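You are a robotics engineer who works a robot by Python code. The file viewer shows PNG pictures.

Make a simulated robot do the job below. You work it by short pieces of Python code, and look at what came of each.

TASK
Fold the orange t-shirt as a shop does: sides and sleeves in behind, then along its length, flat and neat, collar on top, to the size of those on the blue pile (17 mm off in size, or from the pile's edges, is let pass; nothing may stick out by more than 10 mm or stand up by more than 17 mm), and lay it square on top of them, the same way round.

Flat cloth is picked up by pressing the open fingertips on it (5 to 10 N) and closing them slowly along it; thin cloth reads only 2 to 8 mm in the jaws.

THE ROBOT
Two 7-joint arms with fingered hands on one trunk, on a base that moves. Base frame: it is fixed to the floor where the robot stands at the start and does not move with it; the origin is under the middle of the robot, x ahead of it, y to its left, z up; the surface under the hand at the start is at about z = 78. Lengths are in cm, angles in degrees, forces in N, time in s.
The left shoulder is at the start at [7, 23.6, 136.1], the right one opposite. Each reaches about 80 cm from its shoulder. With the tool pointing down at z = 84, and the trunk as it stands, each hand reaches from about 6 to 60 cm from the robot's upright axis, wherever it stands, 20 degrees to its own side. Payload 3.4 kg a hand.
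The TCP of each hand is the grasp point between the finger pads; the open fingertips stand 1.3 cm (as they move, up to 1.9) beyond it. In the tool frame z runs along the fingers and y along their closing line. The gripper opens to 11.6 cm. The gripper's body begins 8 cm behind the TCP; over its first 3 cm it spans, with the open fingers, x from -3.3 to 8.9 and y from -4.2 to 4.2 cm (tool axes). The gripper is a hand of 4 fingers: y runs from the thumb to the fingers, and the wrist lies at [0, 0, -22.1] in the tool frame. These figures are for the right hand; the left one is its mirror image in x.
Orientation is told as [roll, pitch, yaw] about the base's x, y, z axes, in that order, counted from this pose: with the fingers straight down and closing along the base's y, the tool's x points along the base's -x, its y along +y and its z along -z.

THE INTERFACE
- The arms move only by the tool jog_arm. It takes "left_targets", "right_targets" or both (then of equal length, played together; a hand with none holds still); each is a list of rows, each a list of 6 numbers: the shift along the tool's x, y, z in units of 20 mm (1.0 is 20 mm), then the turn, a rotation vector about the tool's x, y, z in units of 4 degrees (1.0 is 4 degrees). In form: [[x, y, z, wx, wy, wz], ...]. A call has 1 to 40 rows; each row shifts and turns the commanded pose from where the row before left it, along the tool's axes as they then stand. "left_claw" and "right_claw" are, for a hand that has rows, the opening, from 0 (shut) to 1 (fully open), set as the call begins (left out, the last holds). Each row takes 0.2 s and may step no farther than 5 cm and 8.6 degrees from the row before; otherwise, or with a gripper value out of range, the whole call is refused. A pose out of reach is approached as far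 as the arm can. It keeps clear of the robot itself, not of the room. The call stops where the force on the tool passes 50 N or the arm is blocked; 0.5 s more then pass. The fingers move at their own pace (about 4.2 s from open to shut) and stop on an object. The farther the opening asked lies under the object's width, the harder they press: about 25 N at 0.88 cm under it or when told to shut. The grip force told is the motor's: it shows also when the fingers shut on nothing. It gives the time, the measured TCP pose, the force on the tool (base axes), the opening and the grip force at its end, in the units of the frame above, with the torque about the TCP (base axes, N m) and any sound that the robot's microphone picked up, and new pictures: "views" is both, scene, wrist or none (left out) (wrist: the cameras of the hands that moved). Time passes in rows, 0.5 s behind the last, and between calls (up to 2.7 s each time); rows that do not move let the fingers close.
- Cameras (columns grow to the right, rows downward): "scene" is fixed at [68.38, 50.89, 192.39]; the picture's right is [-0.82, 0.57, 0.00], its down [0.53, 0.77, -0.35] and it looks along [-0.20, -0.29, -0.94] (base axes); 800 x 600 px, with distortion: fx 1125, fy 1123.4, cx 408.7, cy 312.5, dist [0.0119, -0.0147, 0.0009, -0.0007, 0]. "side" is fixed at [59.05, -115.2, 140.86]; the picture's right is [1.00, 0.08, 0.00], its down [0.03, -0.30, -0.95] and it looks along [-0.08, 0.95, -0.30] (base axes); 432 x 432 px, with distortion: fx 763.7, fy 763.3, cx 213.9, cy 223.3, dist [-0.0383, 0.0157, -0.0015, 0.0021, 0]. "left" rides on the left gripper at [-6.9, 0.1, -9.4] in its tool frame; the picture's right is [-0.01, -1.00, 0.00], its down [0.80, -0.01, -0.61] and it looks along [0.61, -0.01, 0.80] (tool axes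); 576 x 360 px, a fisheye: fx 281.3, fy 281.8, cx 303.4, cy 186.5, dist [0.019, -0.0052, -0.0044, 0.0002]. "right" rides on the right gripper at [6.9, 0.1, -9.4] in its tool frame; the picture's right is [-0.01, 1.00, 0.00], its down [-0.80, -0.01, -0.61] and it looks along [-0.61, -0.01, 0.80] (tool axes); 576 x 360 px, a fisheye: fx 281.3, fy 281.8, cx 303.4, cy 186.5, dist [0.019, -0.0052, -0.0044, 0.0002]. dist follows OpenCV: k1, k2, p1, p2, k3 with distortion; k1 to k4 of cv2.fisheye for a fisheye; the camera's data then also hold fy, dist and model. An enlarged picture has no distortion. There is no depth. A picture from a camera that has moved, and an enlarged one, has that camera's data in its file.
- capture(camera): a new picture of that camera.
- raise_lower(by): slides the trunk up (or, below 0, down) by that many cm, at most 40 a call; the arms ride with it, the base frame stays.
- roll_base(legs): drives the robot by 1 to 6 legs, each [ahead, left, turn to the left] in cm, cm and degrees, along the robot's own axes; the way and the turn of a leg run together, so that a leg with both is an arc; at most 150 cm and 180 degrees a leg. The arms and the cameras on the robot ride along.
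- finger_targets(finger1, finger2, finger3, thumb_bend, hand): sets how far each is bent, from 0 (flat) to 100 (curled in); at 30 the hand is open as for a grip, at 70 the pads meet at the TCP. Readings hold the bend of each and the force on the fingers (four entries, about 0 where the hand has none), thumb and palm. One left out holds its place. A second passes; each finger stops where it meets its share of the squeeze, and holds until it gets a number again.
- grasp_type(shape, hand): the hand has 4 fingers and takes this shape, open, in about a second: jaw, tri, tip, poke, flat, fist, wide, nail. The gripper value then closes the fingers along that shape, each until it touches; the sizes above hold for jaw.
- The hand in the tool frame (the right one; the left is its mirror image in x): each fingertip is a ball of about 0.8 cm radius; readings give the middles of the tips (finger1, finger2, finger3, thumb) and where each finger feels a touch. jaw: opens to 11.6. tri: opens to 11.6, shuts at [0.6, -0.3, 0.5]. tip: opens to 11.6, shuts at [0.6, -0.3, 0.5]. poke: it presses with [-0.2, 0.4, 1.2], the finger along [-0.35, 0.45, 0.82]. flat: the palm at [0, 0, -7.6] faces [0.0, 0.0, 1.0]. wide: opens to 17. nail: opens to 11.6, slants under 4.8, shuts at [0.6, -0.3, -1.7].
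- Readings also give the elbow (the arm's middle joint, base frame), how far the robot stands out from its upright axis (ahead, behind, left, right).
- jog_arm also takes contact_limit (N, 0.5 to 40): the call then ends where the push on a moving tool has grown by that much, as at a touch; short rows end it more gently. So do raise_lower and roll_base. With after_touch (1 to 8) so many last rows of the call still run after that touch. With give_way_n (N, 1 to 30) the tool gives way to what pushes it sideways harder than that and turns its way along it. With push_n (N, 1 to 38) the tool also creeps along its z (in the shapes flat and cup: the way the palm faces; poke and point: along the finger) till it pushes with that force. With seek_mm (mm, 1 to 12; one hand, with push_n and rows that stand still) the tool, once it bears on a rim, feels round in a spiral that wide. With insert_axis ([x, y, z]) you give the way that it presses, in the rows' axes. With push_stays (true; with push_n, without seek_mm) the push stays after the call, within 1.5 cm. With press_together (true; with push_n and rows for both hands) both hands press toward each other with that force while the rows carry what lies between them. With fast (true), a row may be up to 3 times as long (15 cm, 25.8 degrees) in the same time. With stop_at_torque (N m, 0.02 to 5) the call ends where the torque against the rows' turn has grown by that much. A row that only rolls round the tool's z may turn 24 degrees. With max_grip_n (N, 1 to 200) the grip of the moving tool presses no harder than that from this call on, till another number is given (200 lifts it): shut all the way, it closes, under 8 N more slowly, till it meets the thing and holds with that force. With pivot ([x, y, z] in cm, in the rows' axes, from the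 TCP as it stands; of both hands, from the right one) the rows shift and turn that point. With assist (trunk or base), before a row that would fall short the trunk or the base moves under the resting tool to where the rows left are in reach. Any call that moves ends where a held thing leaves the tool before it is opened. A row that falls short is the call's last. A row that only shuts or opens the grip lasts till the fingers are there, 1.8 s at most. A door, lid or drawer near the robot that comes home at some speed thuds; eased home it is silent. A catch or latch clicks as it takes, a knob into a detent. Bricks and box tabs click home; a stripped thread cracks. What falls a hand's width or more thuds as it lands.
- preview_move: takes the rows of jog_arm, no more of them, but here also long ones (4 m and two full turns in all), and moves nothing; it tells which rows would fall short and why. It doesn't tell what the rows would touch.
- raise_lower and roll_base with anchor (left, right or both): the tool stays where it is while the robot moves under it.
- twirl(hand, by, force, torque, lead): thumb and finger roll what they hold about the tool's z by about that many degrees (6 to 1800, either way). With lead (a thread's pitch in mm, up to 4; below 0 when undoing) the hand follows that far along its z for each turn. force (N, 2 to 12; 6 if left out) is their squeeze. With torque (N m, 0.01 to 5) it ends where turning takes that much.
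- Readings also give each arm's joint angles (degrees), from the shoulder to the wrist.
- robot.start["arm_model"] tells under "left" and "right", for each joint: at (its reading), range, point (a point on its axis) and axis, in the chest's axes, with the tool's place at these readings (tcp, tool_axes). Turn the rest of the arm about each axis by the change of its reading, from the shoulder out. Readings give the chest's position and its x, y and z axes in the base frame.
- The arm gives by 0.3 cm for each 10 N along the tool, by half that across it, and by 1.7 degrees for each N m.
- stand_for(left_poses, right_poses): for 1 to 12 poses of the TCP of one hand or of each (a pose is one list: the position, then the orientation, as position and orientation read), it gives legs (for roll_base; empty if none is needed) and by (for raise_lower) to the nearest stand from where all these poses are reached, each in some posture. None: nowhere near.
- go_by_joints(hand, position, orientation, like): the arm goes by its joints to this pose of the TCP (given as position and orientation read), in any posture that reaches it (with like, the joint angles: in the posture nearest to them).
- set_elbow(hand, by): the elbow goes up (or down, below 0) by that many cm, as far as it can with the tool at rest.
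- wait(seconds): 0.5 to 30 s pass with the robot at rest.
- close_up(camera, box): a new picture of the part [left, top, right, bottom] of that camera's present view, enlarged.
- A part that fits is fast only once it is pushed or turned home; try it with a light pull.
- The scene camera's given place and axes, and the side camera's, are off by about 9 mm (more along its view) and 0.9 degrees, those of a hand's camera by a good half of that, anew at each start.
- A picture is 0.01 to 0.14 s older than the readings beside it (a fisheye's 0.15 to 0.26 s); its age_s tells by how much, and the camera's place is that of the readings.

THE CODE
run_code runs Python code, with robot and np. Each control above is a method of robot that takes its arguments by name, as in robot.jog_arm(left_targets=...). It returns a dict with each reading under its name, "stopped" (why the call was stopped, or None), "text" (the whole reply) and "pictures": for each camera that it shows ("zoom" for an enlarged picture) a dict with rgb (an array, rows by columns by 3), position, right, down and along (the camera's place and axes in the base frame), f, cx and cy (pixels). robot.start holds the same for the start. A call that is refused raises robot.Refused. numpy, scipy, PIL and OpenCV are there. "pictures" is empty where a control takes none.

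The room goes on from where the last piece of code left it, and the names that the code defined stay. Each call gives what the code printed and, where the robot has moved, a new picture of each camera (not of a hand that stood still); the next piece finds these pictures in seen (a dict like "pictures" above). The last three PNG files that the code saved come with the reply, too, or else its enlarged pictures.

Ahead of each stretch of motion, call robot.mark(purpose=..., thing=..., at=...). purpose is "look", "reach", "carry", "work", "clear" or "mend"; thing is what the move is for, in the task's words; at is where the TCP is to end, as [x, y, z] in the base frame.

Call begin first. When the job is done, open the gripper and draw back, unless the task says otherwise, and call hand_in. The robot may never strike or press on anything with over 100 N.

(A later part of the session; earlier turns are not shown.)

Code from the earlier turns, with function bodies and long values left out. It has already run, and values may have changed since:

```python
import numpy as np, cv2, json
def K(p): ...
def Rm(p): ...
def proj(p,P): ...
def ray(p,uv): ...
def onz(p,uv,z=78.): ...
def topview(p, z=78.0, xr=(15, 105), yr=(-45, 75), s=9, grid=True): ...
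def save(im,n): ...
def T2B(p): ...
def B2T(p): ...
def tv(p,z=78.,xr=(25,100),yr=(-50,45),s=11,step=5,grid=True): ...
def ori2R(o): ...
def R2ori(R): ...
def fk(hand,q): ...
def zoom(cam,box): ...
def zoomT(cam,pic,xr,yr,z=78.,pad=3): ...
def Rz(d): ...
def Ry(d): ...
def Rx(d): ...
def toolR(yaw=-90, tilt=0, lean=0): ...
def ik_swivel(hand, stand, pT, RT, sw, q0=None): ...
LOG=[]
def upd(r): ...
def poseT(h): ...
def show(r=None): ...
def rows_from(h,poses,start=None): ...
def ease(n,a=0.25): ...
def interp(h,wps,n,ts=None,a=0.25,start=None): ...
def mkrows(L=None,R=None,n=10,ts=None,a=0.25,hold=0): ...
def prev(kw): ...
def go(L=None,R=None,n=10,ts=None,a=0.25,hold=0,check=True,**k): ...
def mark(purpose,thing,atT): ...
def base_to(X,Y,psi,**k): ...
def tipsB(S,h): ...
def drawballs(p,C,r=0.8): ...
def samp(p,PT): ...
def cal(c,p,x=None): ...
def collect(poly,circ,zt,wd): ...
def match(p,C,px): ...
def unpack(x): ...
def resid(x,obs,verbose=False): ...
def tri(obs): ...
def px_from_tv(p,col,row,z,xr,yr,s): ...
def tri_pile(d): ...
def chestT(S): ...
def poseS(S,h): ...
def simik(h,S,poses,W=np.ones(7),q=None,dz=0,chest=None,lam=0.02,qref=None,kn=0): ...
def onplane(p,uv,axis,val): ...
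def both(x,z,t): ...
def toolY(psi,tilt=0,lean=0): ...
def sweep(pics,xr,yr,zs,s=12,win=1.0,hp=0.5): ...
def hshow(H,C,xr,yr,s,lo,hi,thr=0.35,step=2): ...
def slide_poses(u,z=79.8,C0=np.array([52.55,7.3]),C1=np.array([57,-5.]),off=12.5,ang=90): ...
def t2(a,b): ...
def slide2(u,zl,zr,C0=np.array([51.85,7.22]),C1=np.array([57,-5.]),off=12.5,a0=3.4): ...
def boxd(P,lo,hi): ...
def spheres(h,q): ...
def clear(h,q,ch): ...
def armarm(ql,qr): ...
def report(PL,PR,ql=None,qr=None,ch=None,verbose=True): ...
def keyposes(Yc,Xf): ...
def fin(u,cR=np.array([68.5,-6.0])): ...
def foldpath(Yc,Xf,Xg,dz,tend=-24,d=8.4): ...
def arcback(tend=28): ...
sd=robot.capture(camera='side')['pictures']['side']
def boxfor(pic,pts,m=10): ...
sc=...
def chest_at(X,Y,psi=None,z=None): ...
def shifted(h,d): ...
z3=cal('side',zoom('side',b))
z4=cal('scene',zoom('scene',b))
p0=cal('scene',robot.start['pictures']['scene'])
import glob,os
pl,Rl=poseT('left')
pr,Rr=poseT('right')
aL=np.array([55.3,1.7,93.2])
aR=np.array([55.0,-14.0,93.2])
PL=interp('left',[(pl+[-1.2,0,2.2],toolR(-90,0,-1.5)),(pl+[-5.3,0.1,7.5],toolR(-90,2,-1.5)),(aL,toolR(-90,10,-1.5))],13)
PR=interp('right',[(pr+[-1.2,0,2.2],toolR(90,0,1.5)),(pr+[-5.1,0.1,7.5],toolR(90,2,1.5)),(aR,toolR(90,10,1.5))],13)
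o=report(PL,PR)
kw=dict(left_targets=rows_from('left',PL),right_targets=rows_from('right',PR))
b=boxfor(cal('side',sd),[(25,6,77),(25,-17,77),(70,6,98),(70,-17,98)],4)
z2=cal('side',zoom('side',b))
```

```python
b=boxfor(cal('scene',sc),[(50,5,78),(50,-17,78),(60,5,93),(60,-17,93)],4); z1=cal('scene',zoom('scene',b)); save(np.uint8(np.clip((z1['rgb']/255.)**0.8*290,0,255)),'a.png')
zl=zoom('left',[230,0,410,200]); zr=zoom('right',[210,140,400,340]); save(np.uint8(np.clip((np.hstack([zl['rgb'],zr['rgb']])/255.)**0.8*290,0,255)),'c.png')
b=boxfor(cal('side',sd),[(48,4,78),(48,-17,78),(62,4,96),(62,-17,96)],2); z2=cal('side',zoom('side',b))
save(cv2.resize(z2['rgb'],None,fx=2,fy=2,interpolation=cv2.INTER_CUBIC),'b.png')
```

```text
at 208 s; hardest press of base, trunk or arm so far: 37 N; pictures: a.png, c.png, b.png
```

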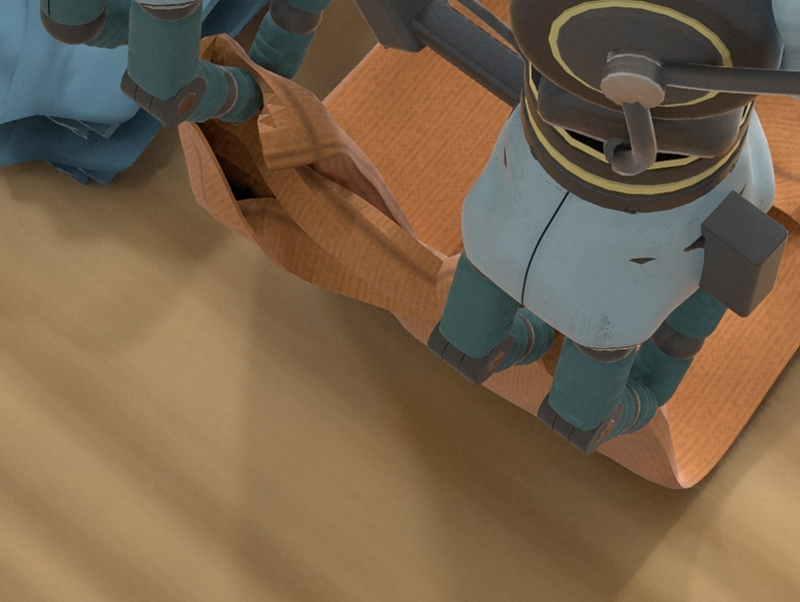

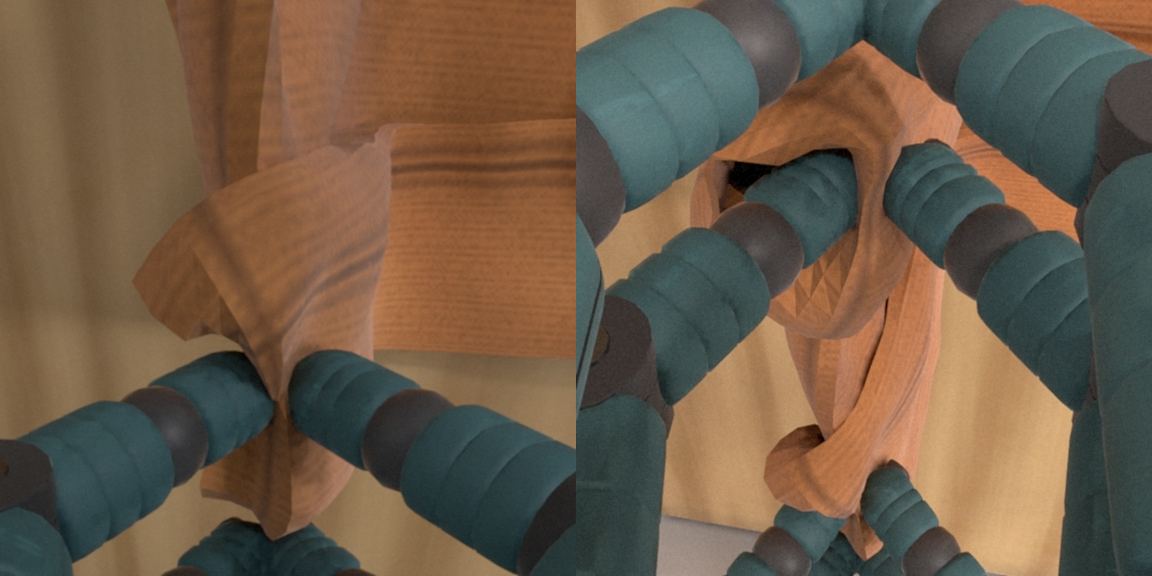

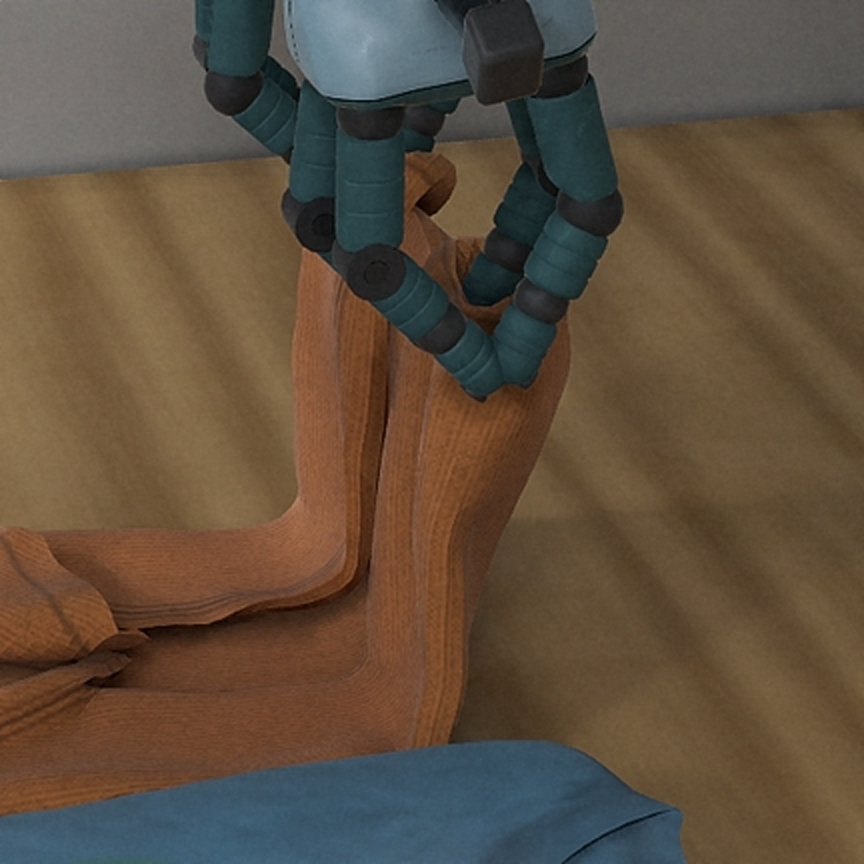

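```python
r=upd(robot.roll_base(legs=[[-15.5,0,0]])); show(r)
pl,Rl=poseT('left'); pr,Rr=poseT('right')
eL=np.array([32.6,2.0,84.5]); eR=np.array([32.4,-13.7,84.5])
PL=interp('left',[([35.6,1.9,89.2],toolR(-90,24,-1.5)),(eL,toolR(-90,36,-1.5))],10)
PR=interp('right',[([35.4,-13.8,89.2],toolR(90,24,1.5)),(eR,toolR(90,36,1.5))],10)
o=report(PL,PR); kw=dict(left_targets=rows_from('left',PL),right_targets=rows_from('right',PR))
if o['aa']>1.4 and abs(pl[0]-39.7)<1.5 and prev(kw):
    r=upd(robot.jog_arm(**kw)); show(r)
def look_packet(z=80,xr=(24,56),yr=(-20,8)):
    global z1,z2
    b=boxfor(cal('scene',sc),[(xr[0],yr[1],78),(xr[0],yr[0],82),(xr[1],yr[1],78),(xr[1],yr[0],82)],2); z1=cal('scene',zoom('scene',b))
    b=boxfor(cal('side',sd),[(xr[0],yr[1],76),(xr[0],yr[0],76),(xr[1],yr[1],88),(xr[1],yr[0],88)],2); z2=cal('side',zoom('side',b))
    save(tv(z1,z=z,xr=xr,yr=yr,s=28,step=2),'a.png'); save(cv2.resize(z2['rgb'],None,fx=2,fy=2,interpolation=cv2.INTER_CUBIC),'b.png')
look_packet()
```

```text
t 212.9 base T [  8.33 -12.43] psi 0.2 chest z 137.52
left T [39.79  1.79 92.87] ori [ 10.2  -1.5 -89.9] F [-0.09 -0.29 -0.7 ] w 0.26 gf 24.4 elbow [ 19.97  28.37 116.6 ] q [  8.  44. -55. 125.  22. -85.  62.]
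right T [ 39.56 -13.83  92.97] ori [-10.1  -1.2  89.8] F [-0.91 -0.23 -0.4 ] w 0.0 gf 25.3 elbow [ 36.11 -44.07 121.6 ] q [  54.   23. -102.  111.   39.  -81.  -83.]
left end [-12.  44. -68. 114. -36. -61.  91.] elbow [ 11.68  28.36 116.44] err 0.0 lim j4 17 {'torso': 8.4, 'col': 11.3, 'wall': 5.4, 'table': 12.3, 'pile': 18.0}
right end [  38.   12. -123.  100.   -6.  -88.  -57.] elbow [ 30.49 -39.64 114.96] err 0.0 lim j3 24 {'torso': 6.8, 'col': 10.6, 'wall': 50.0, 'table': 12.3, 'pile': 12.3}
arm-arm 1.8
preview: every row is in reach
t 216.1 base T [  8.33 -12.43] psi 0.2 chest z 137.52
left T [32.59  2.   84.51] ori [ 36.2  -1.6 -90.2] F [-0.4  -1.24 -0.7 ] w 0.26 gf 25.4 elbow [ 11.46  28.36 116.4 ] q [-13.  44. -68. 114. -37. -61.  91.]
right T [ 32.36 -13.74  84.53] ori [-35.8  -1.5  90.2] F [ 0.18  0.57 -0.5 ] w 0.0 gf 25.1 elbow [ 30.43 -39.84 114.9 ] q [  37.   13. -123.  100.   -6.  -88.  -57.]
at 216 s; hardest press of base, trunk or arm so far: 37 N; pictures: scene, right, left, side, a.png, b.png
```

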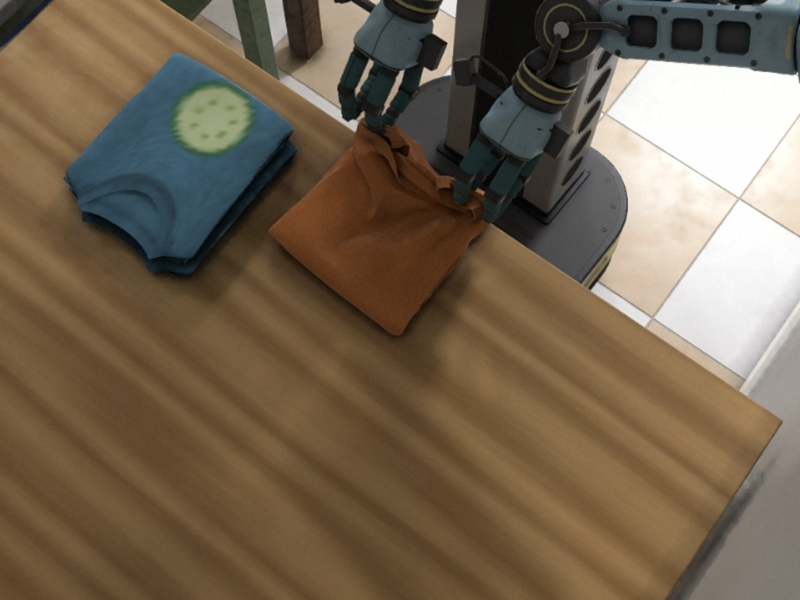

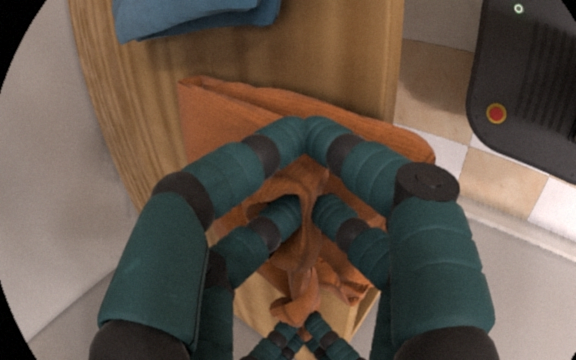

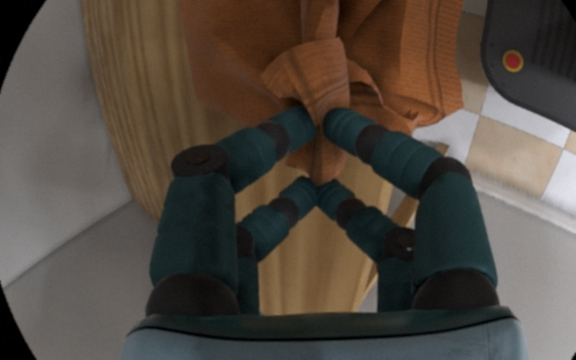

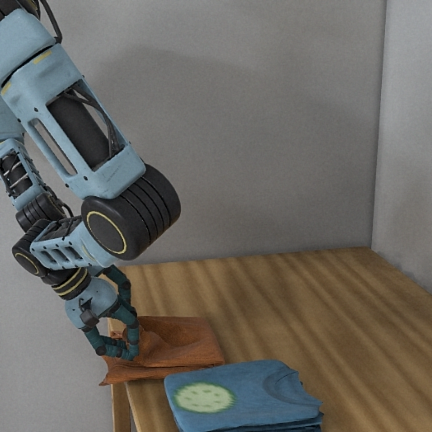

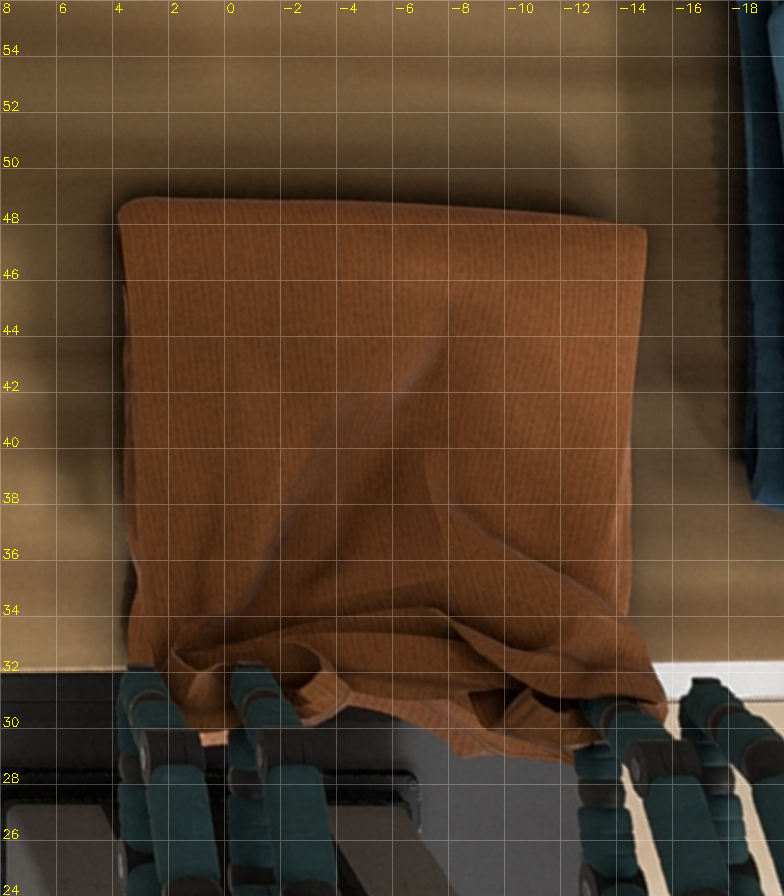

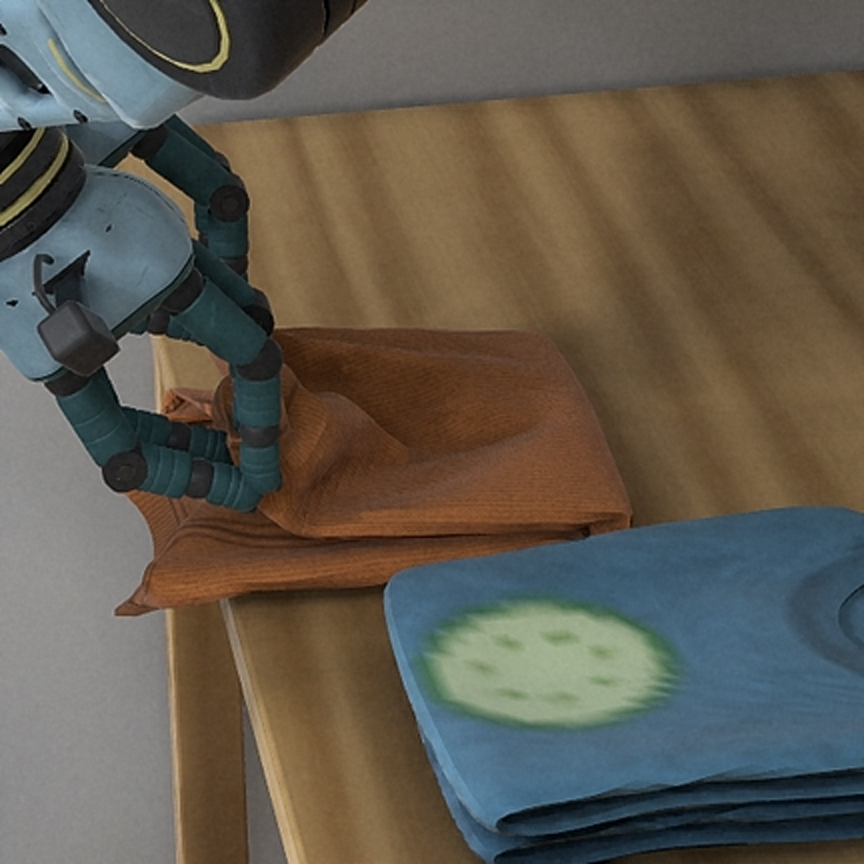

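```python
def arcw(c,rad,angs,y,yaw,lean,tilts):
    return [([c[0]-rad*np.cos(np.radians(a)),y,c[1]+rad*np.sin(np.radians(a))+0.5],toolR(yaw,t,lean)) for a,t in zip(angs,tilts)]
WL=arcw((48.2,79.3),17.4,[38,62,84],2.0,-90,-1.5,[28,18,11])+[([51.2,1.9,95.9],toolR(-90,8,-1.5))]
WR=arcw((47.4,79.3),16.9,[38,62,84],-13.7,90,1.5,[28,18,11])+[([51.2,-13.8,95.0],toolR(90,8,1.5))]
WL2=[([48.2,1.9,92.0],toolR(-90,13,-1.5)),([40.5,2.0,87.0],toolR(-90,27,-1.5)),([33.2,2.0,83.2],toolR(-90,37,-1.5))]
WR2=[([48.9,-13.8,91.7],toolR(90,13,1.5)),([41.4,-13.75,86.9],toolR(90,27,1.5)),([34.1,-13.75,83.2],toolR(90,37,1.5))]
PL=interp('left',WL,12,ts=[1,2.1,3.1,3.7]); PR=interp('right',WR,12,ts=[1,2.1,3.1,3.7])
PL+=interp('left',WL2,15,start=PL[-1],ts=[1,2.7,4.3]); PR+=interp('right',WR2,15,start=PR[-1],ts=[1,2.7,4.3])
o=report(PL,PR); kw=dict(left_targets=rows_from('left',PL),right_targets=rows_from('right',PR))
if o['aa']>1.4 and min(o[h][k] for h in('left','right') for k in('torso','col','wall'))>3.5 and prev(kw):
    mark('mend','orange t-shirt',[33.2,2.0,83.2])
    r=upd(robot.jog_arm(**kw)); show(r)
    look_packet(z=79.5)
```

```text
left end [-16.  41. -64. 110. -38. -58.  90.] elbow [ 10.39  27.29 115.82] err 0.0 lim j4 12 {'torso': 6.2, 'col': 11.5, 'wall': 4.9, 'table': 10.8, 'pile': 16.7}
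right end [  34.   14. -119.   96.  -10.  -84.  -60.] elbow [ 29.17 -40.25 114.33] err 0.0 lim j3 25 {'torso': 6.1, 'col': 11.0, 'wall': 50.1, 'table': 10.5, 'pile': 9.9}
arm-arm 1.7
preview: every row is in reach
t 224.2 base T [  8.33 -12.43] psi 0.2 chest z 137.54
left T [33.19  1.99 83.19] ori [ 36.7  -1.6 -89.8] F [-0.07 -1.55 -0.7 ] w 0.26 gf 24.4 elbow [ 10.62  27.37 115.8 ] q [-15.  41. -64. 110. -38. -58.  90.]
right T [ 34.14 -13.71  83.17] ori [-37.2  -1.4  90. ] F [-0.01  0.63 -1.1 ] w 0.0 gf 24.4 elbow [ 29.26 -40.2  114.2 ] q [  34.   14. -119.   96.  -10.  -84.  -60.]
at 224 s; hardest press of base, trunk or arm so far: 37 N; pictures: scene, right, left, side, a.png, b.png
```

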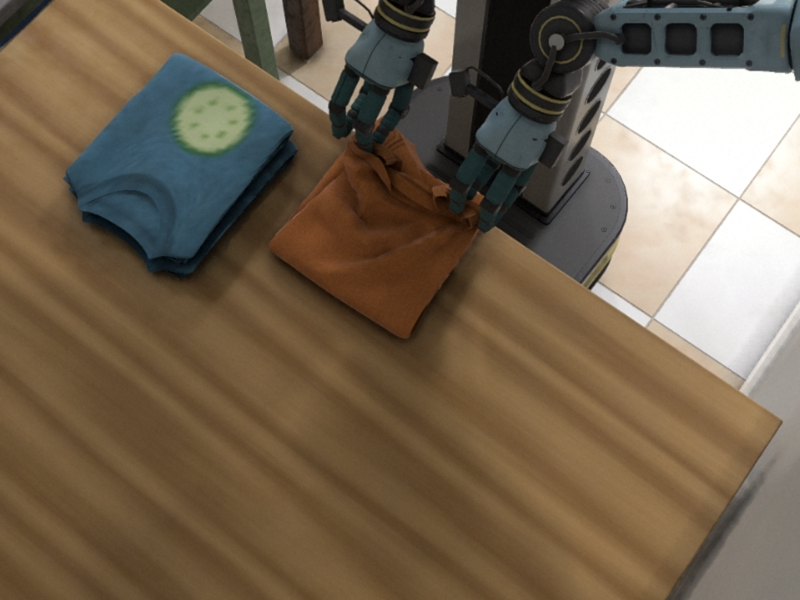

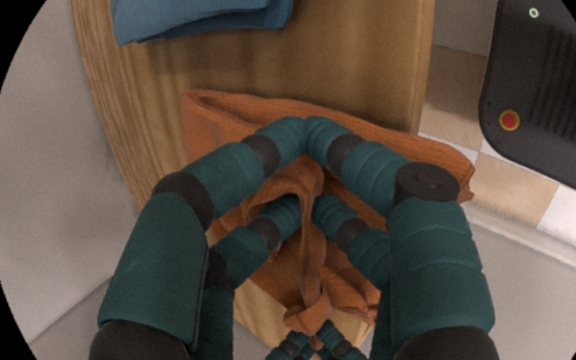

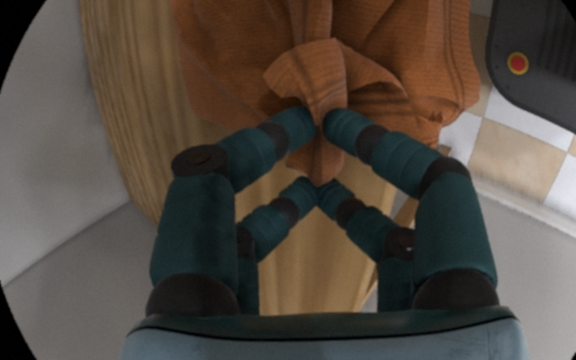

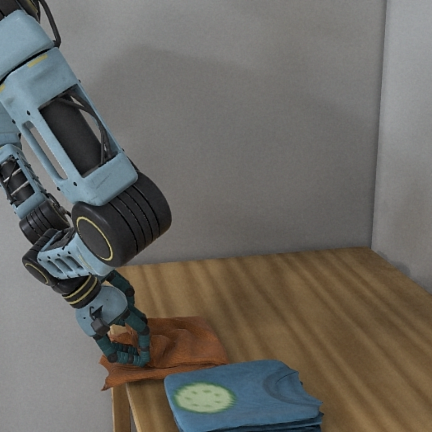

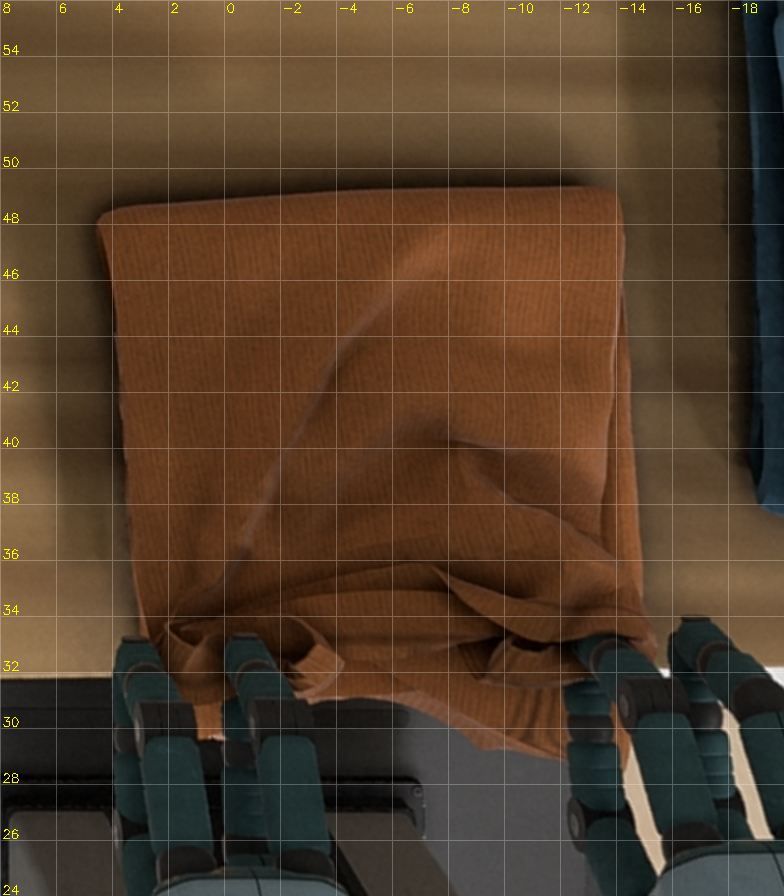

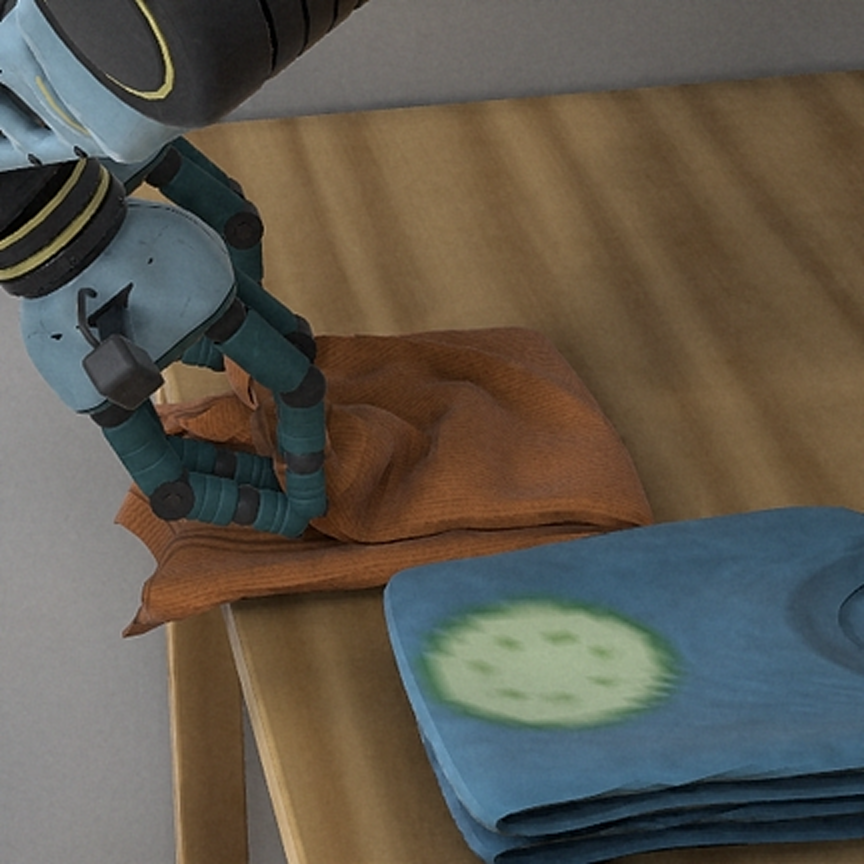

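```python
show()
b=boxfor(cal('side',sd),[(24,6,73),(24,-17,73),(38,6,84),(38,-17,84)],2); z3=cal('side',zoom('side',b))
save(cv2.resize(z3['rgb'],None,fx=2,fy=2,interpolation=cv2.INTER_CUBIC),'c.png')
b=boxfor(cal('scene',sc),[(25,5,78),(25,-16,78),(40,5,82),(40,-16,82)],2); z4=cal('scene',zoom('scene',b)); save(np.uint8(np.clip((z4['rgb']/255.)**0.85*290,0,255)),'b.png')
zl=cal('left',zoom('left',[250,0,500,200])); zr=cal('right',zoom('right',[330,90,500,260]))
save(np.uint8(np.clip((np.hstack([zl['rgb'],zr['rgb']])/255.)**0.8*290,0,255)),'a.png')
```

```text
t 224.2 base T [  8.33 -12.43] psi 0.2 chest z 137.54
left T [33.19  1.99 83.19] ori [ 36.7  -1.6 -89.8] F [-0.07 -1.55 -0.7 ] w 0.26 gf 24.4 elbow [ 10.62  27.37 115.8 ] q [-15.  41. -64. 110. -38. -58.  90.]
right T [ 34.14 -13.71  83.17] ori [-37.2  -1.4  90. ] F [-0.01  0.63 -1.1 ] w 0.0 gf 24.4 elbow [ 29.26 -40.2  114.2 ] q [  34.   14. -119.   96.  -10.  -84.  -60.]
at 228 s; hardest press of base, trunk or arm so far: 37 N; pictures: c.png, b.png, a.png
```

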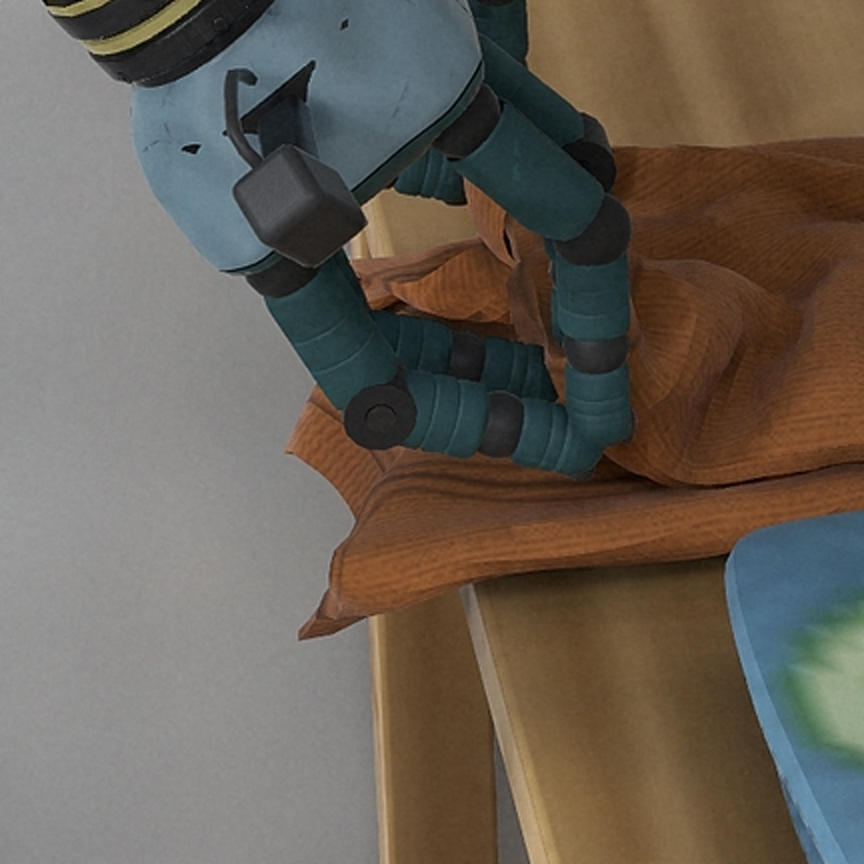

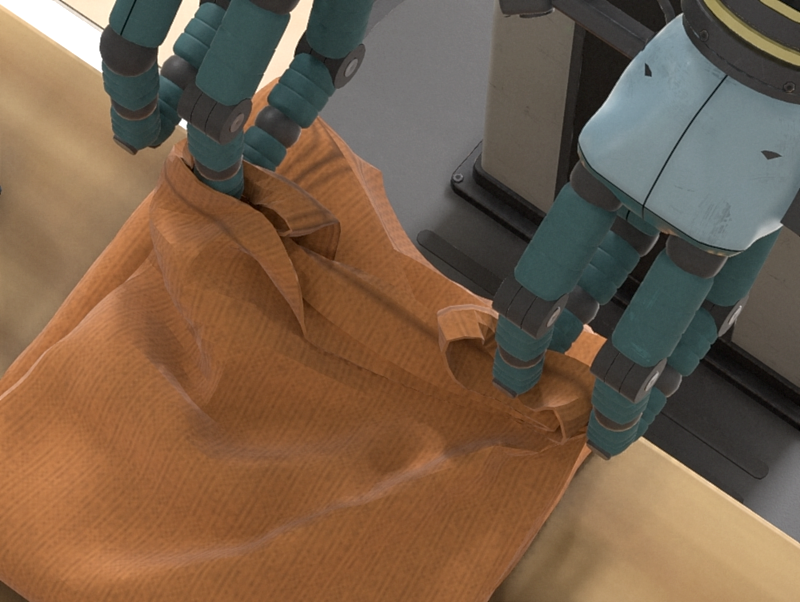

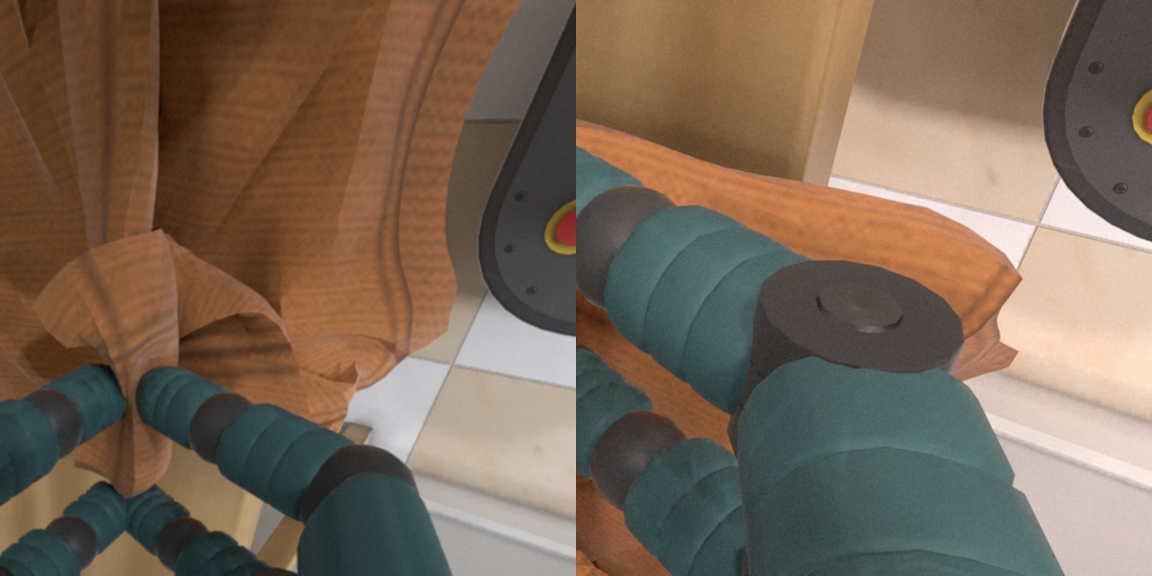

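```python
print('R tip',tri([(zr,(442,351)),(z3,(298/2,638/2))]),tri([(z4,(383,172)),(z3,(298/2,638/2))]))
print('R sh',tri([(zr,(445,277)),(z3,(330/2,600/2))]))
print('L tip',tri([(zl,(447,328)),(z3,(285/2,450/2))]))
print('fold R',tri([(cal('scene',seen['scene']),(270,247)),(cal('side',seen['side']),(229,364)),(cal('right',seen['right']),(183,93))]))
print('fold L',tri([(cal('scene',seen['scene']),(409,337)),(cal('side',seen['side']),(201,318))]))
```

```text
R tip (array([ 27.43, -11.  ,  75.01]), [0.11, 0.11]) (array([ 27.34, -10.6 ,  74.87]), [0.24, 0.24])
R sh (array([ 28.07, -14.01,  77.65]), [0.14, 0.14])
L tip (array([27.82, -0.96, 75.05]), [0.15, 0.15])
fold R (array([ 49.09, -13.97,  79.26]), [0.18, 0.13, 0.13])
fold L (array([48.05,  4.56, 79.57]), [0.09, 0.09])
at 228 s; hardest press of base, trunk or arm so far: 37 N; pictures: none, as the robot has not moved
```

```python
eL=np.array([31.3,2.1,81.7]); eR=np.array([31.3,-13.7,81.7])
mark('work','orange t-shirt',eL)
PL=interp('left',[(eL,toolR(-90,40,-1.5))],6); PR=interp('right',[(eR,toolR(90,40,1.5))],6)
o=report(PL,PR); kw=dict(left_targets=rows_from('left',PL),right_targets=rows_from('right',PR))
if o['aa']>1.4 and min(o[h][k] for h in('left','right') for k in('torso','col','wall'))>3.5 and prev(kw):
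    r=upd(robot.jog_arm(**kw)); show(r)
    look_packet(z=79.5)
    b=boxfor(cal('scene',sc),[(25,5,78),(25,-16,78),(40,5,82),(40,-16,82)],2); z4=cal('scene',zoom('scene',b)); save(np.uint8(np.clip((z4['rgb']/255.)**0.85*290,0,255)),'c.png')
```

```text
left end [-18.  40. -65. 105. -48. -56.  98.] elbow [  9.33  26.66 115.64] err 0.0 lim j4 35 {'torso': 10.7, 'col': 9.0, 'wall': 7.7, 'table': 10.2, 'pile': 17.1}
right end [  30.   11. -122.   91.  -15.  -86.  -56.] elbow [ 27.15 -39.05 113.06] err 0.0 lim j3 25 {'torso': 6.6, 'col': 8.5, 'wall': 50.0, 'table': 10.2, 'pile': 10.3}
arm-arm 1.7
preview: every row is in reach
t 230.0 base T [  8.33 -12.43] psi 0.2 chest z 137.54
left T [31.3   2.13 81.74] ori [ 40.2  -1.3 -89.8] F [-0.2 -1.3 -1. ] w 0.26 gf 24.8 elbow [  9.34  26.62 115.6 ] q [-18.  40. -65. 105. -49. -57.  98.]
right T [ 31.27 -13.63  81.82] ori [-40.   -1.6  90.1] F [-0.36  0.85 -0.5 ] w 0.0 gf 24.6 elbow [ 27.19 -39.12 113.  ] q [  29.   12. -122.   91.  -16.  -86.  -56.]
at 232 s; hardest press of base, trunk or arm so far: 37 N; pictures: scene, right, left, side, a.png, b.png, c.png
```

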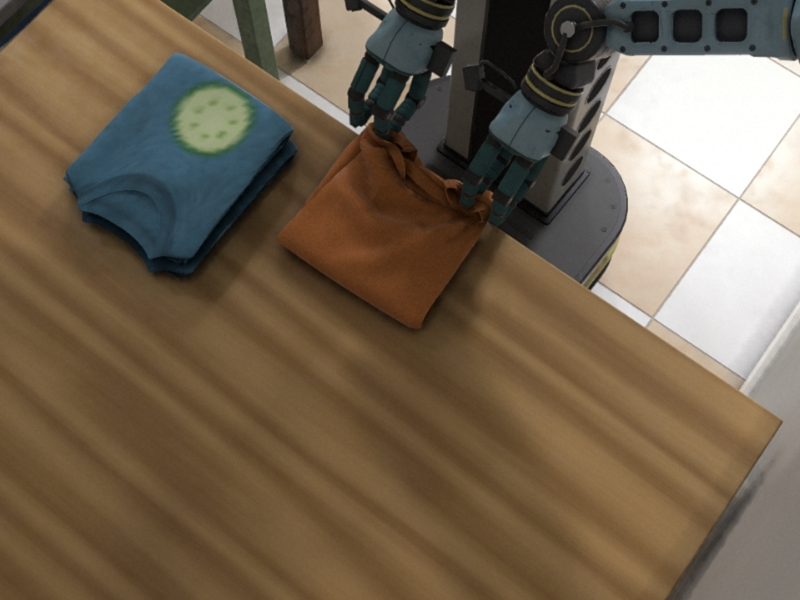

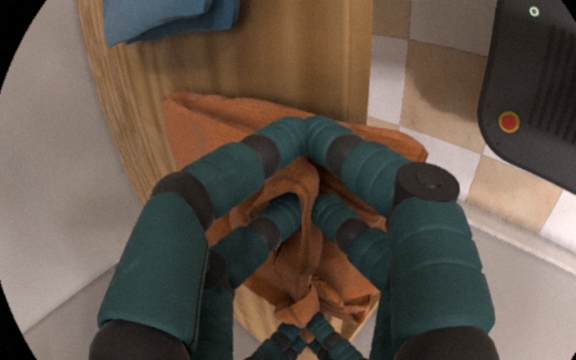

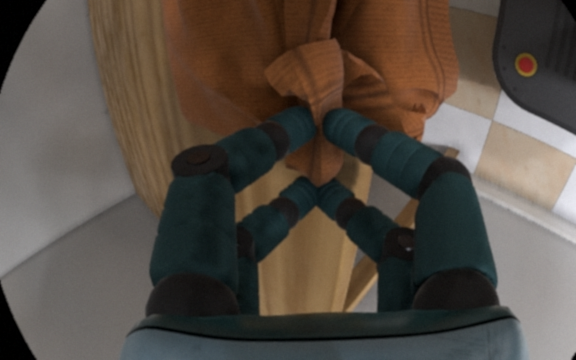

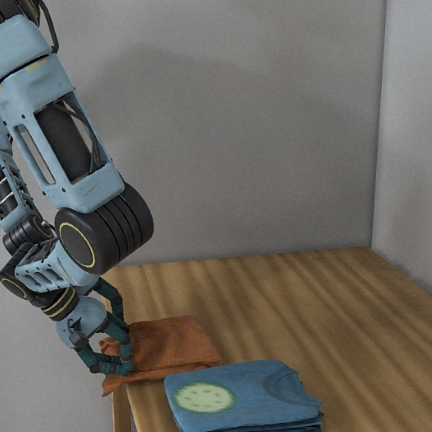

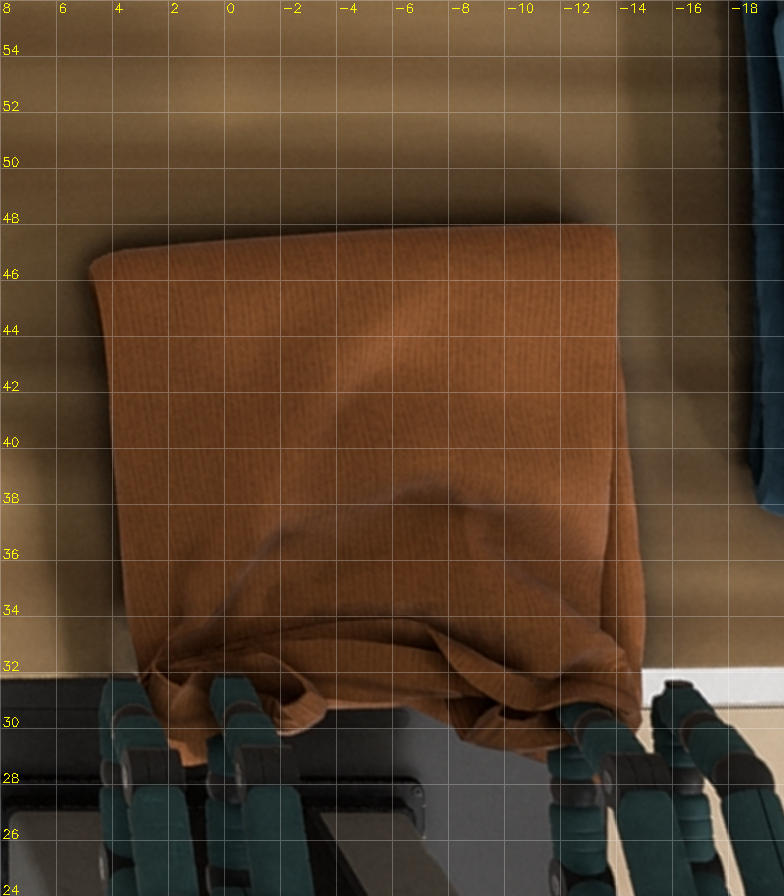

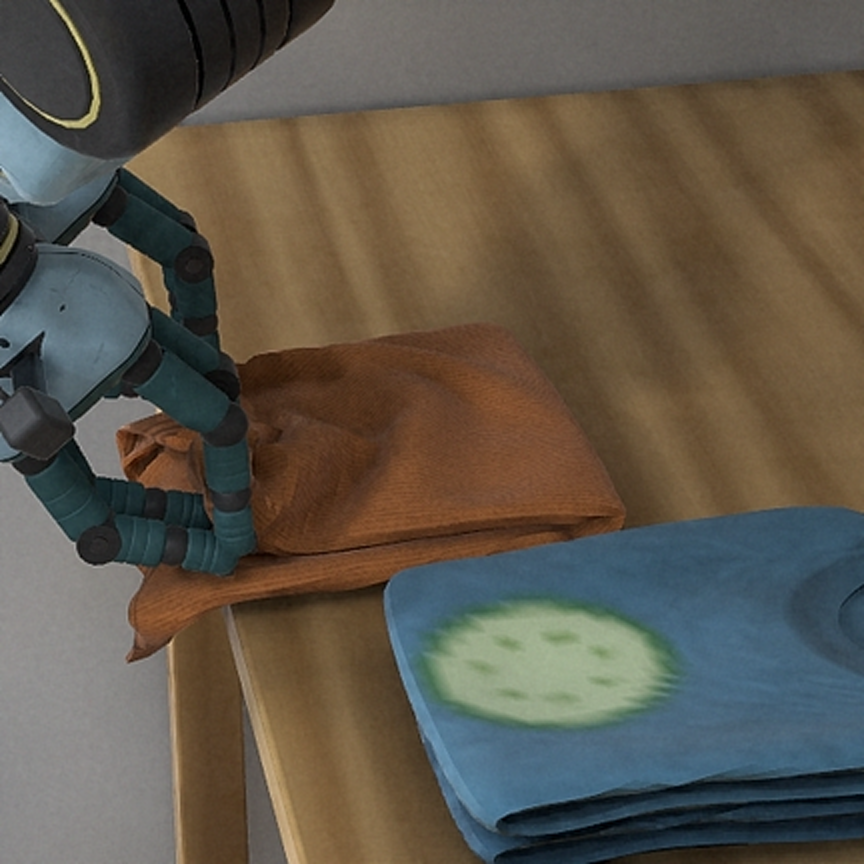

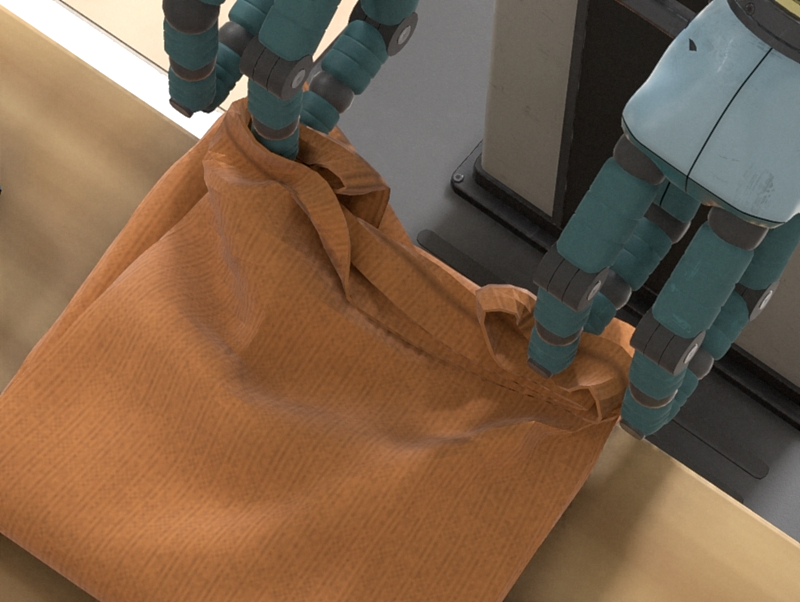

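```python
b=boxfor(cal('side',sd),[(24,6,72),(24,-17,72),(38,6,84),(38,-17,84)],2); z3=cal('side',zoom('side',b))
save(cv2.resize(z3['rgb'],None,fx=2,fy=2,interpolation=cv2.INTER_CUBIC),'c.png')
zl=cal('left',zoom('left',[250,0,500,200])); zr=cal('right',zoom('right',[215,110,445,340]))
save(np.uint8(np.clip((np.hstack([zl['rgb'],zr['rgb']])/255.)**0.8*290,0,255)),'a.png')
```

```text
at 235 s; hardest press of base, trunk or arm so far: 37 N; pictures: c.png, a.png
```

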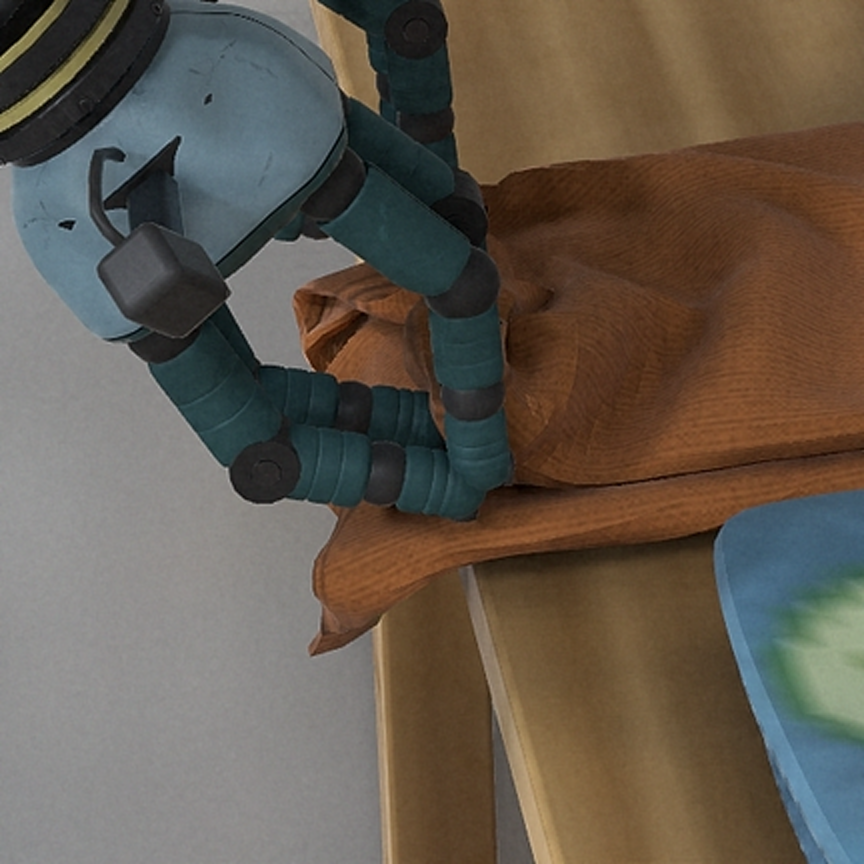

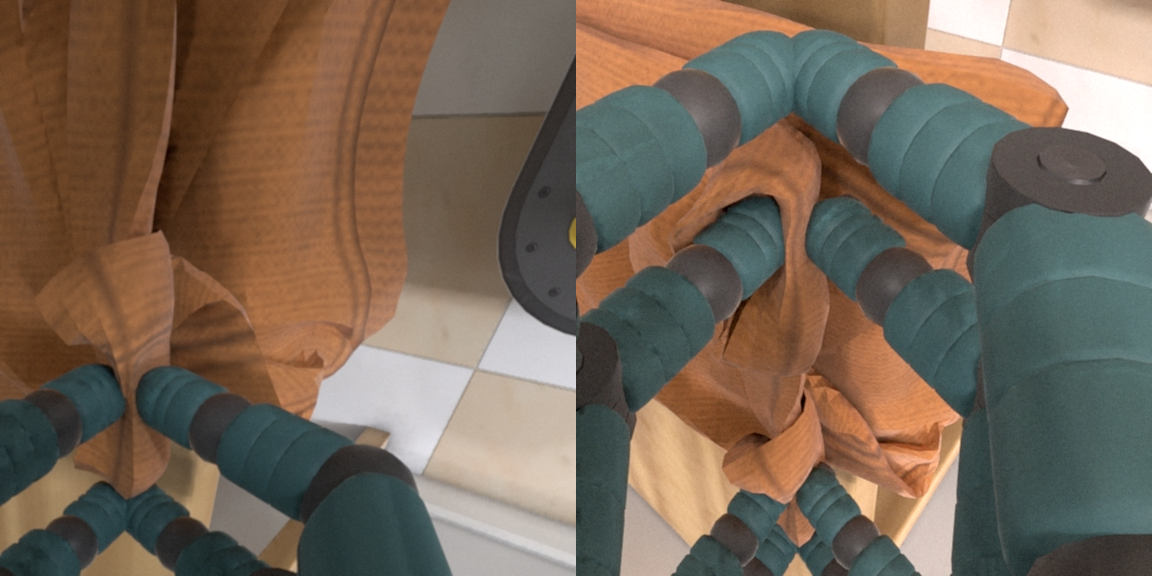

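```python
print('R tip',onplane(z3,(308/2,655/2),1,-11)[0])
print('R sh',tri([(zr,(492,108)),(z3,(320/2,615/2))]))
print('L sh',tri([(zr,(345,497)),(z3,(296/2,292/2))]))
print('L tip',onplane(zl,(392,318),1,-0.9)[0])
print('hem crest',tri([(zl,(160,231)),(zr,(245,440))]), 'flap corner',tri([(zl,(36,297)),(zr,(146,462))]))
```

```text
R tip [ 27.62 -11.    73.77]
R sh (array([ 27.74, -14.06,  76.61]), [0.07, 0.07])
L sh (array([28.55,  4.07, 77.06]), [0.11, 0.11])
L tip [27.68 -0.9  73.77]
hem crest (array([30.83, -3.42, 81.14]), [0.21, 0.21]) flap corner (array([32.98, -2.15, 82.98]), [0.08, 0.08])
at 235 s; hardest press of base, trunk or arm so far: 37 N; pictures: none, as the robot has not moved
```

```python
pl,Rl=poseT('left'); pr,Rr=poseT('right')
mark('clear','orange t-shirt',pl+[-3.8,0,-0.3])
d=[(-0.4,-0.2),(-0.7,-0.4),(-0.8,-0.4),(-1.2,-0.4),(-1.8,-0.4),(-2.4,-0.4),(-3.0,-0.4),(-3.5,-0.35),(-3.8,-0.3)]
PL=[(pl+[a,0,b],Rl) for a,b in d]; PR=[(pr+[a,0,b],Rr) for a,b in d]
o=report(PL,PR); kw=dict(left_targets=rows_from('left',PL),right_targets=rows_from('right',PR))
if o['aa']>1.4 and min(o[h][k] for h in('left','right') for k in('torso','col','wall'))>3.5 and prev(kw):
    r=upd(robot.jog_arm(**kw,left_claw=0.17,right_claw=0.17)); show(r)
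    look_packet(z=80)
    b=boxfor(cal('scene',sc),[(25,5,78),(25,-16,78),(40,5,82),(40,-16,82)],2); z4=cal('scene',zoom('scene',b)); save(np.uint8(np.clip((z4['rgb']/255.)**0.85*290,0,255)),'c.png')
```

```text
left end [-22.  40. -67. 104. -55. -58. 102.] elbow [  7.68  26.63 116.09] err 0.0 lim j4 40 {'torso': 10.6, 'col': 5.3, 'wall': 8.4, 'table': 10.3, 'pile': 17.7}
right end [  25.   10. -124.   90.  -18.  -89.  -54.] elbow [ 25.3  -38.54 112.19] err 0.0 lim j3 23 {'torso': 6.4, 'col': 4.6, 'wall': 50.0, 'table': 10.4, 'pile': 11.7}
arm-arm 1.8
preview: every row is in reach
t 237.5 base T [  8.33 -12.43] psi 0.2 chest z 137.55
left T [27.52  2.19 81.45] ori [ 40.2  -1.2 -89.9] F [-0.17 -1.2  -1.2 ] w 2.12 gf 0.0 elbow [  7.66  26.63 116.1 ] q [-22.  40. -67. 104. -55. -58. 102.]
right T [ 27.42 -13.64  81.46] ori [-40.   -1.6  90.1] F [ 0.62  0.96 -0.9 ] w 2.06 gf 0.1 elbow [ 25.26 -38.61 112.1 ] q [  25.   10. -124.   90.  -19.  -89.  -54.]
at 238 s; hardest press of base, trunk or arm so far: 37 N; pictures: scene, right, left, side, a.png, b.png, c.png
```

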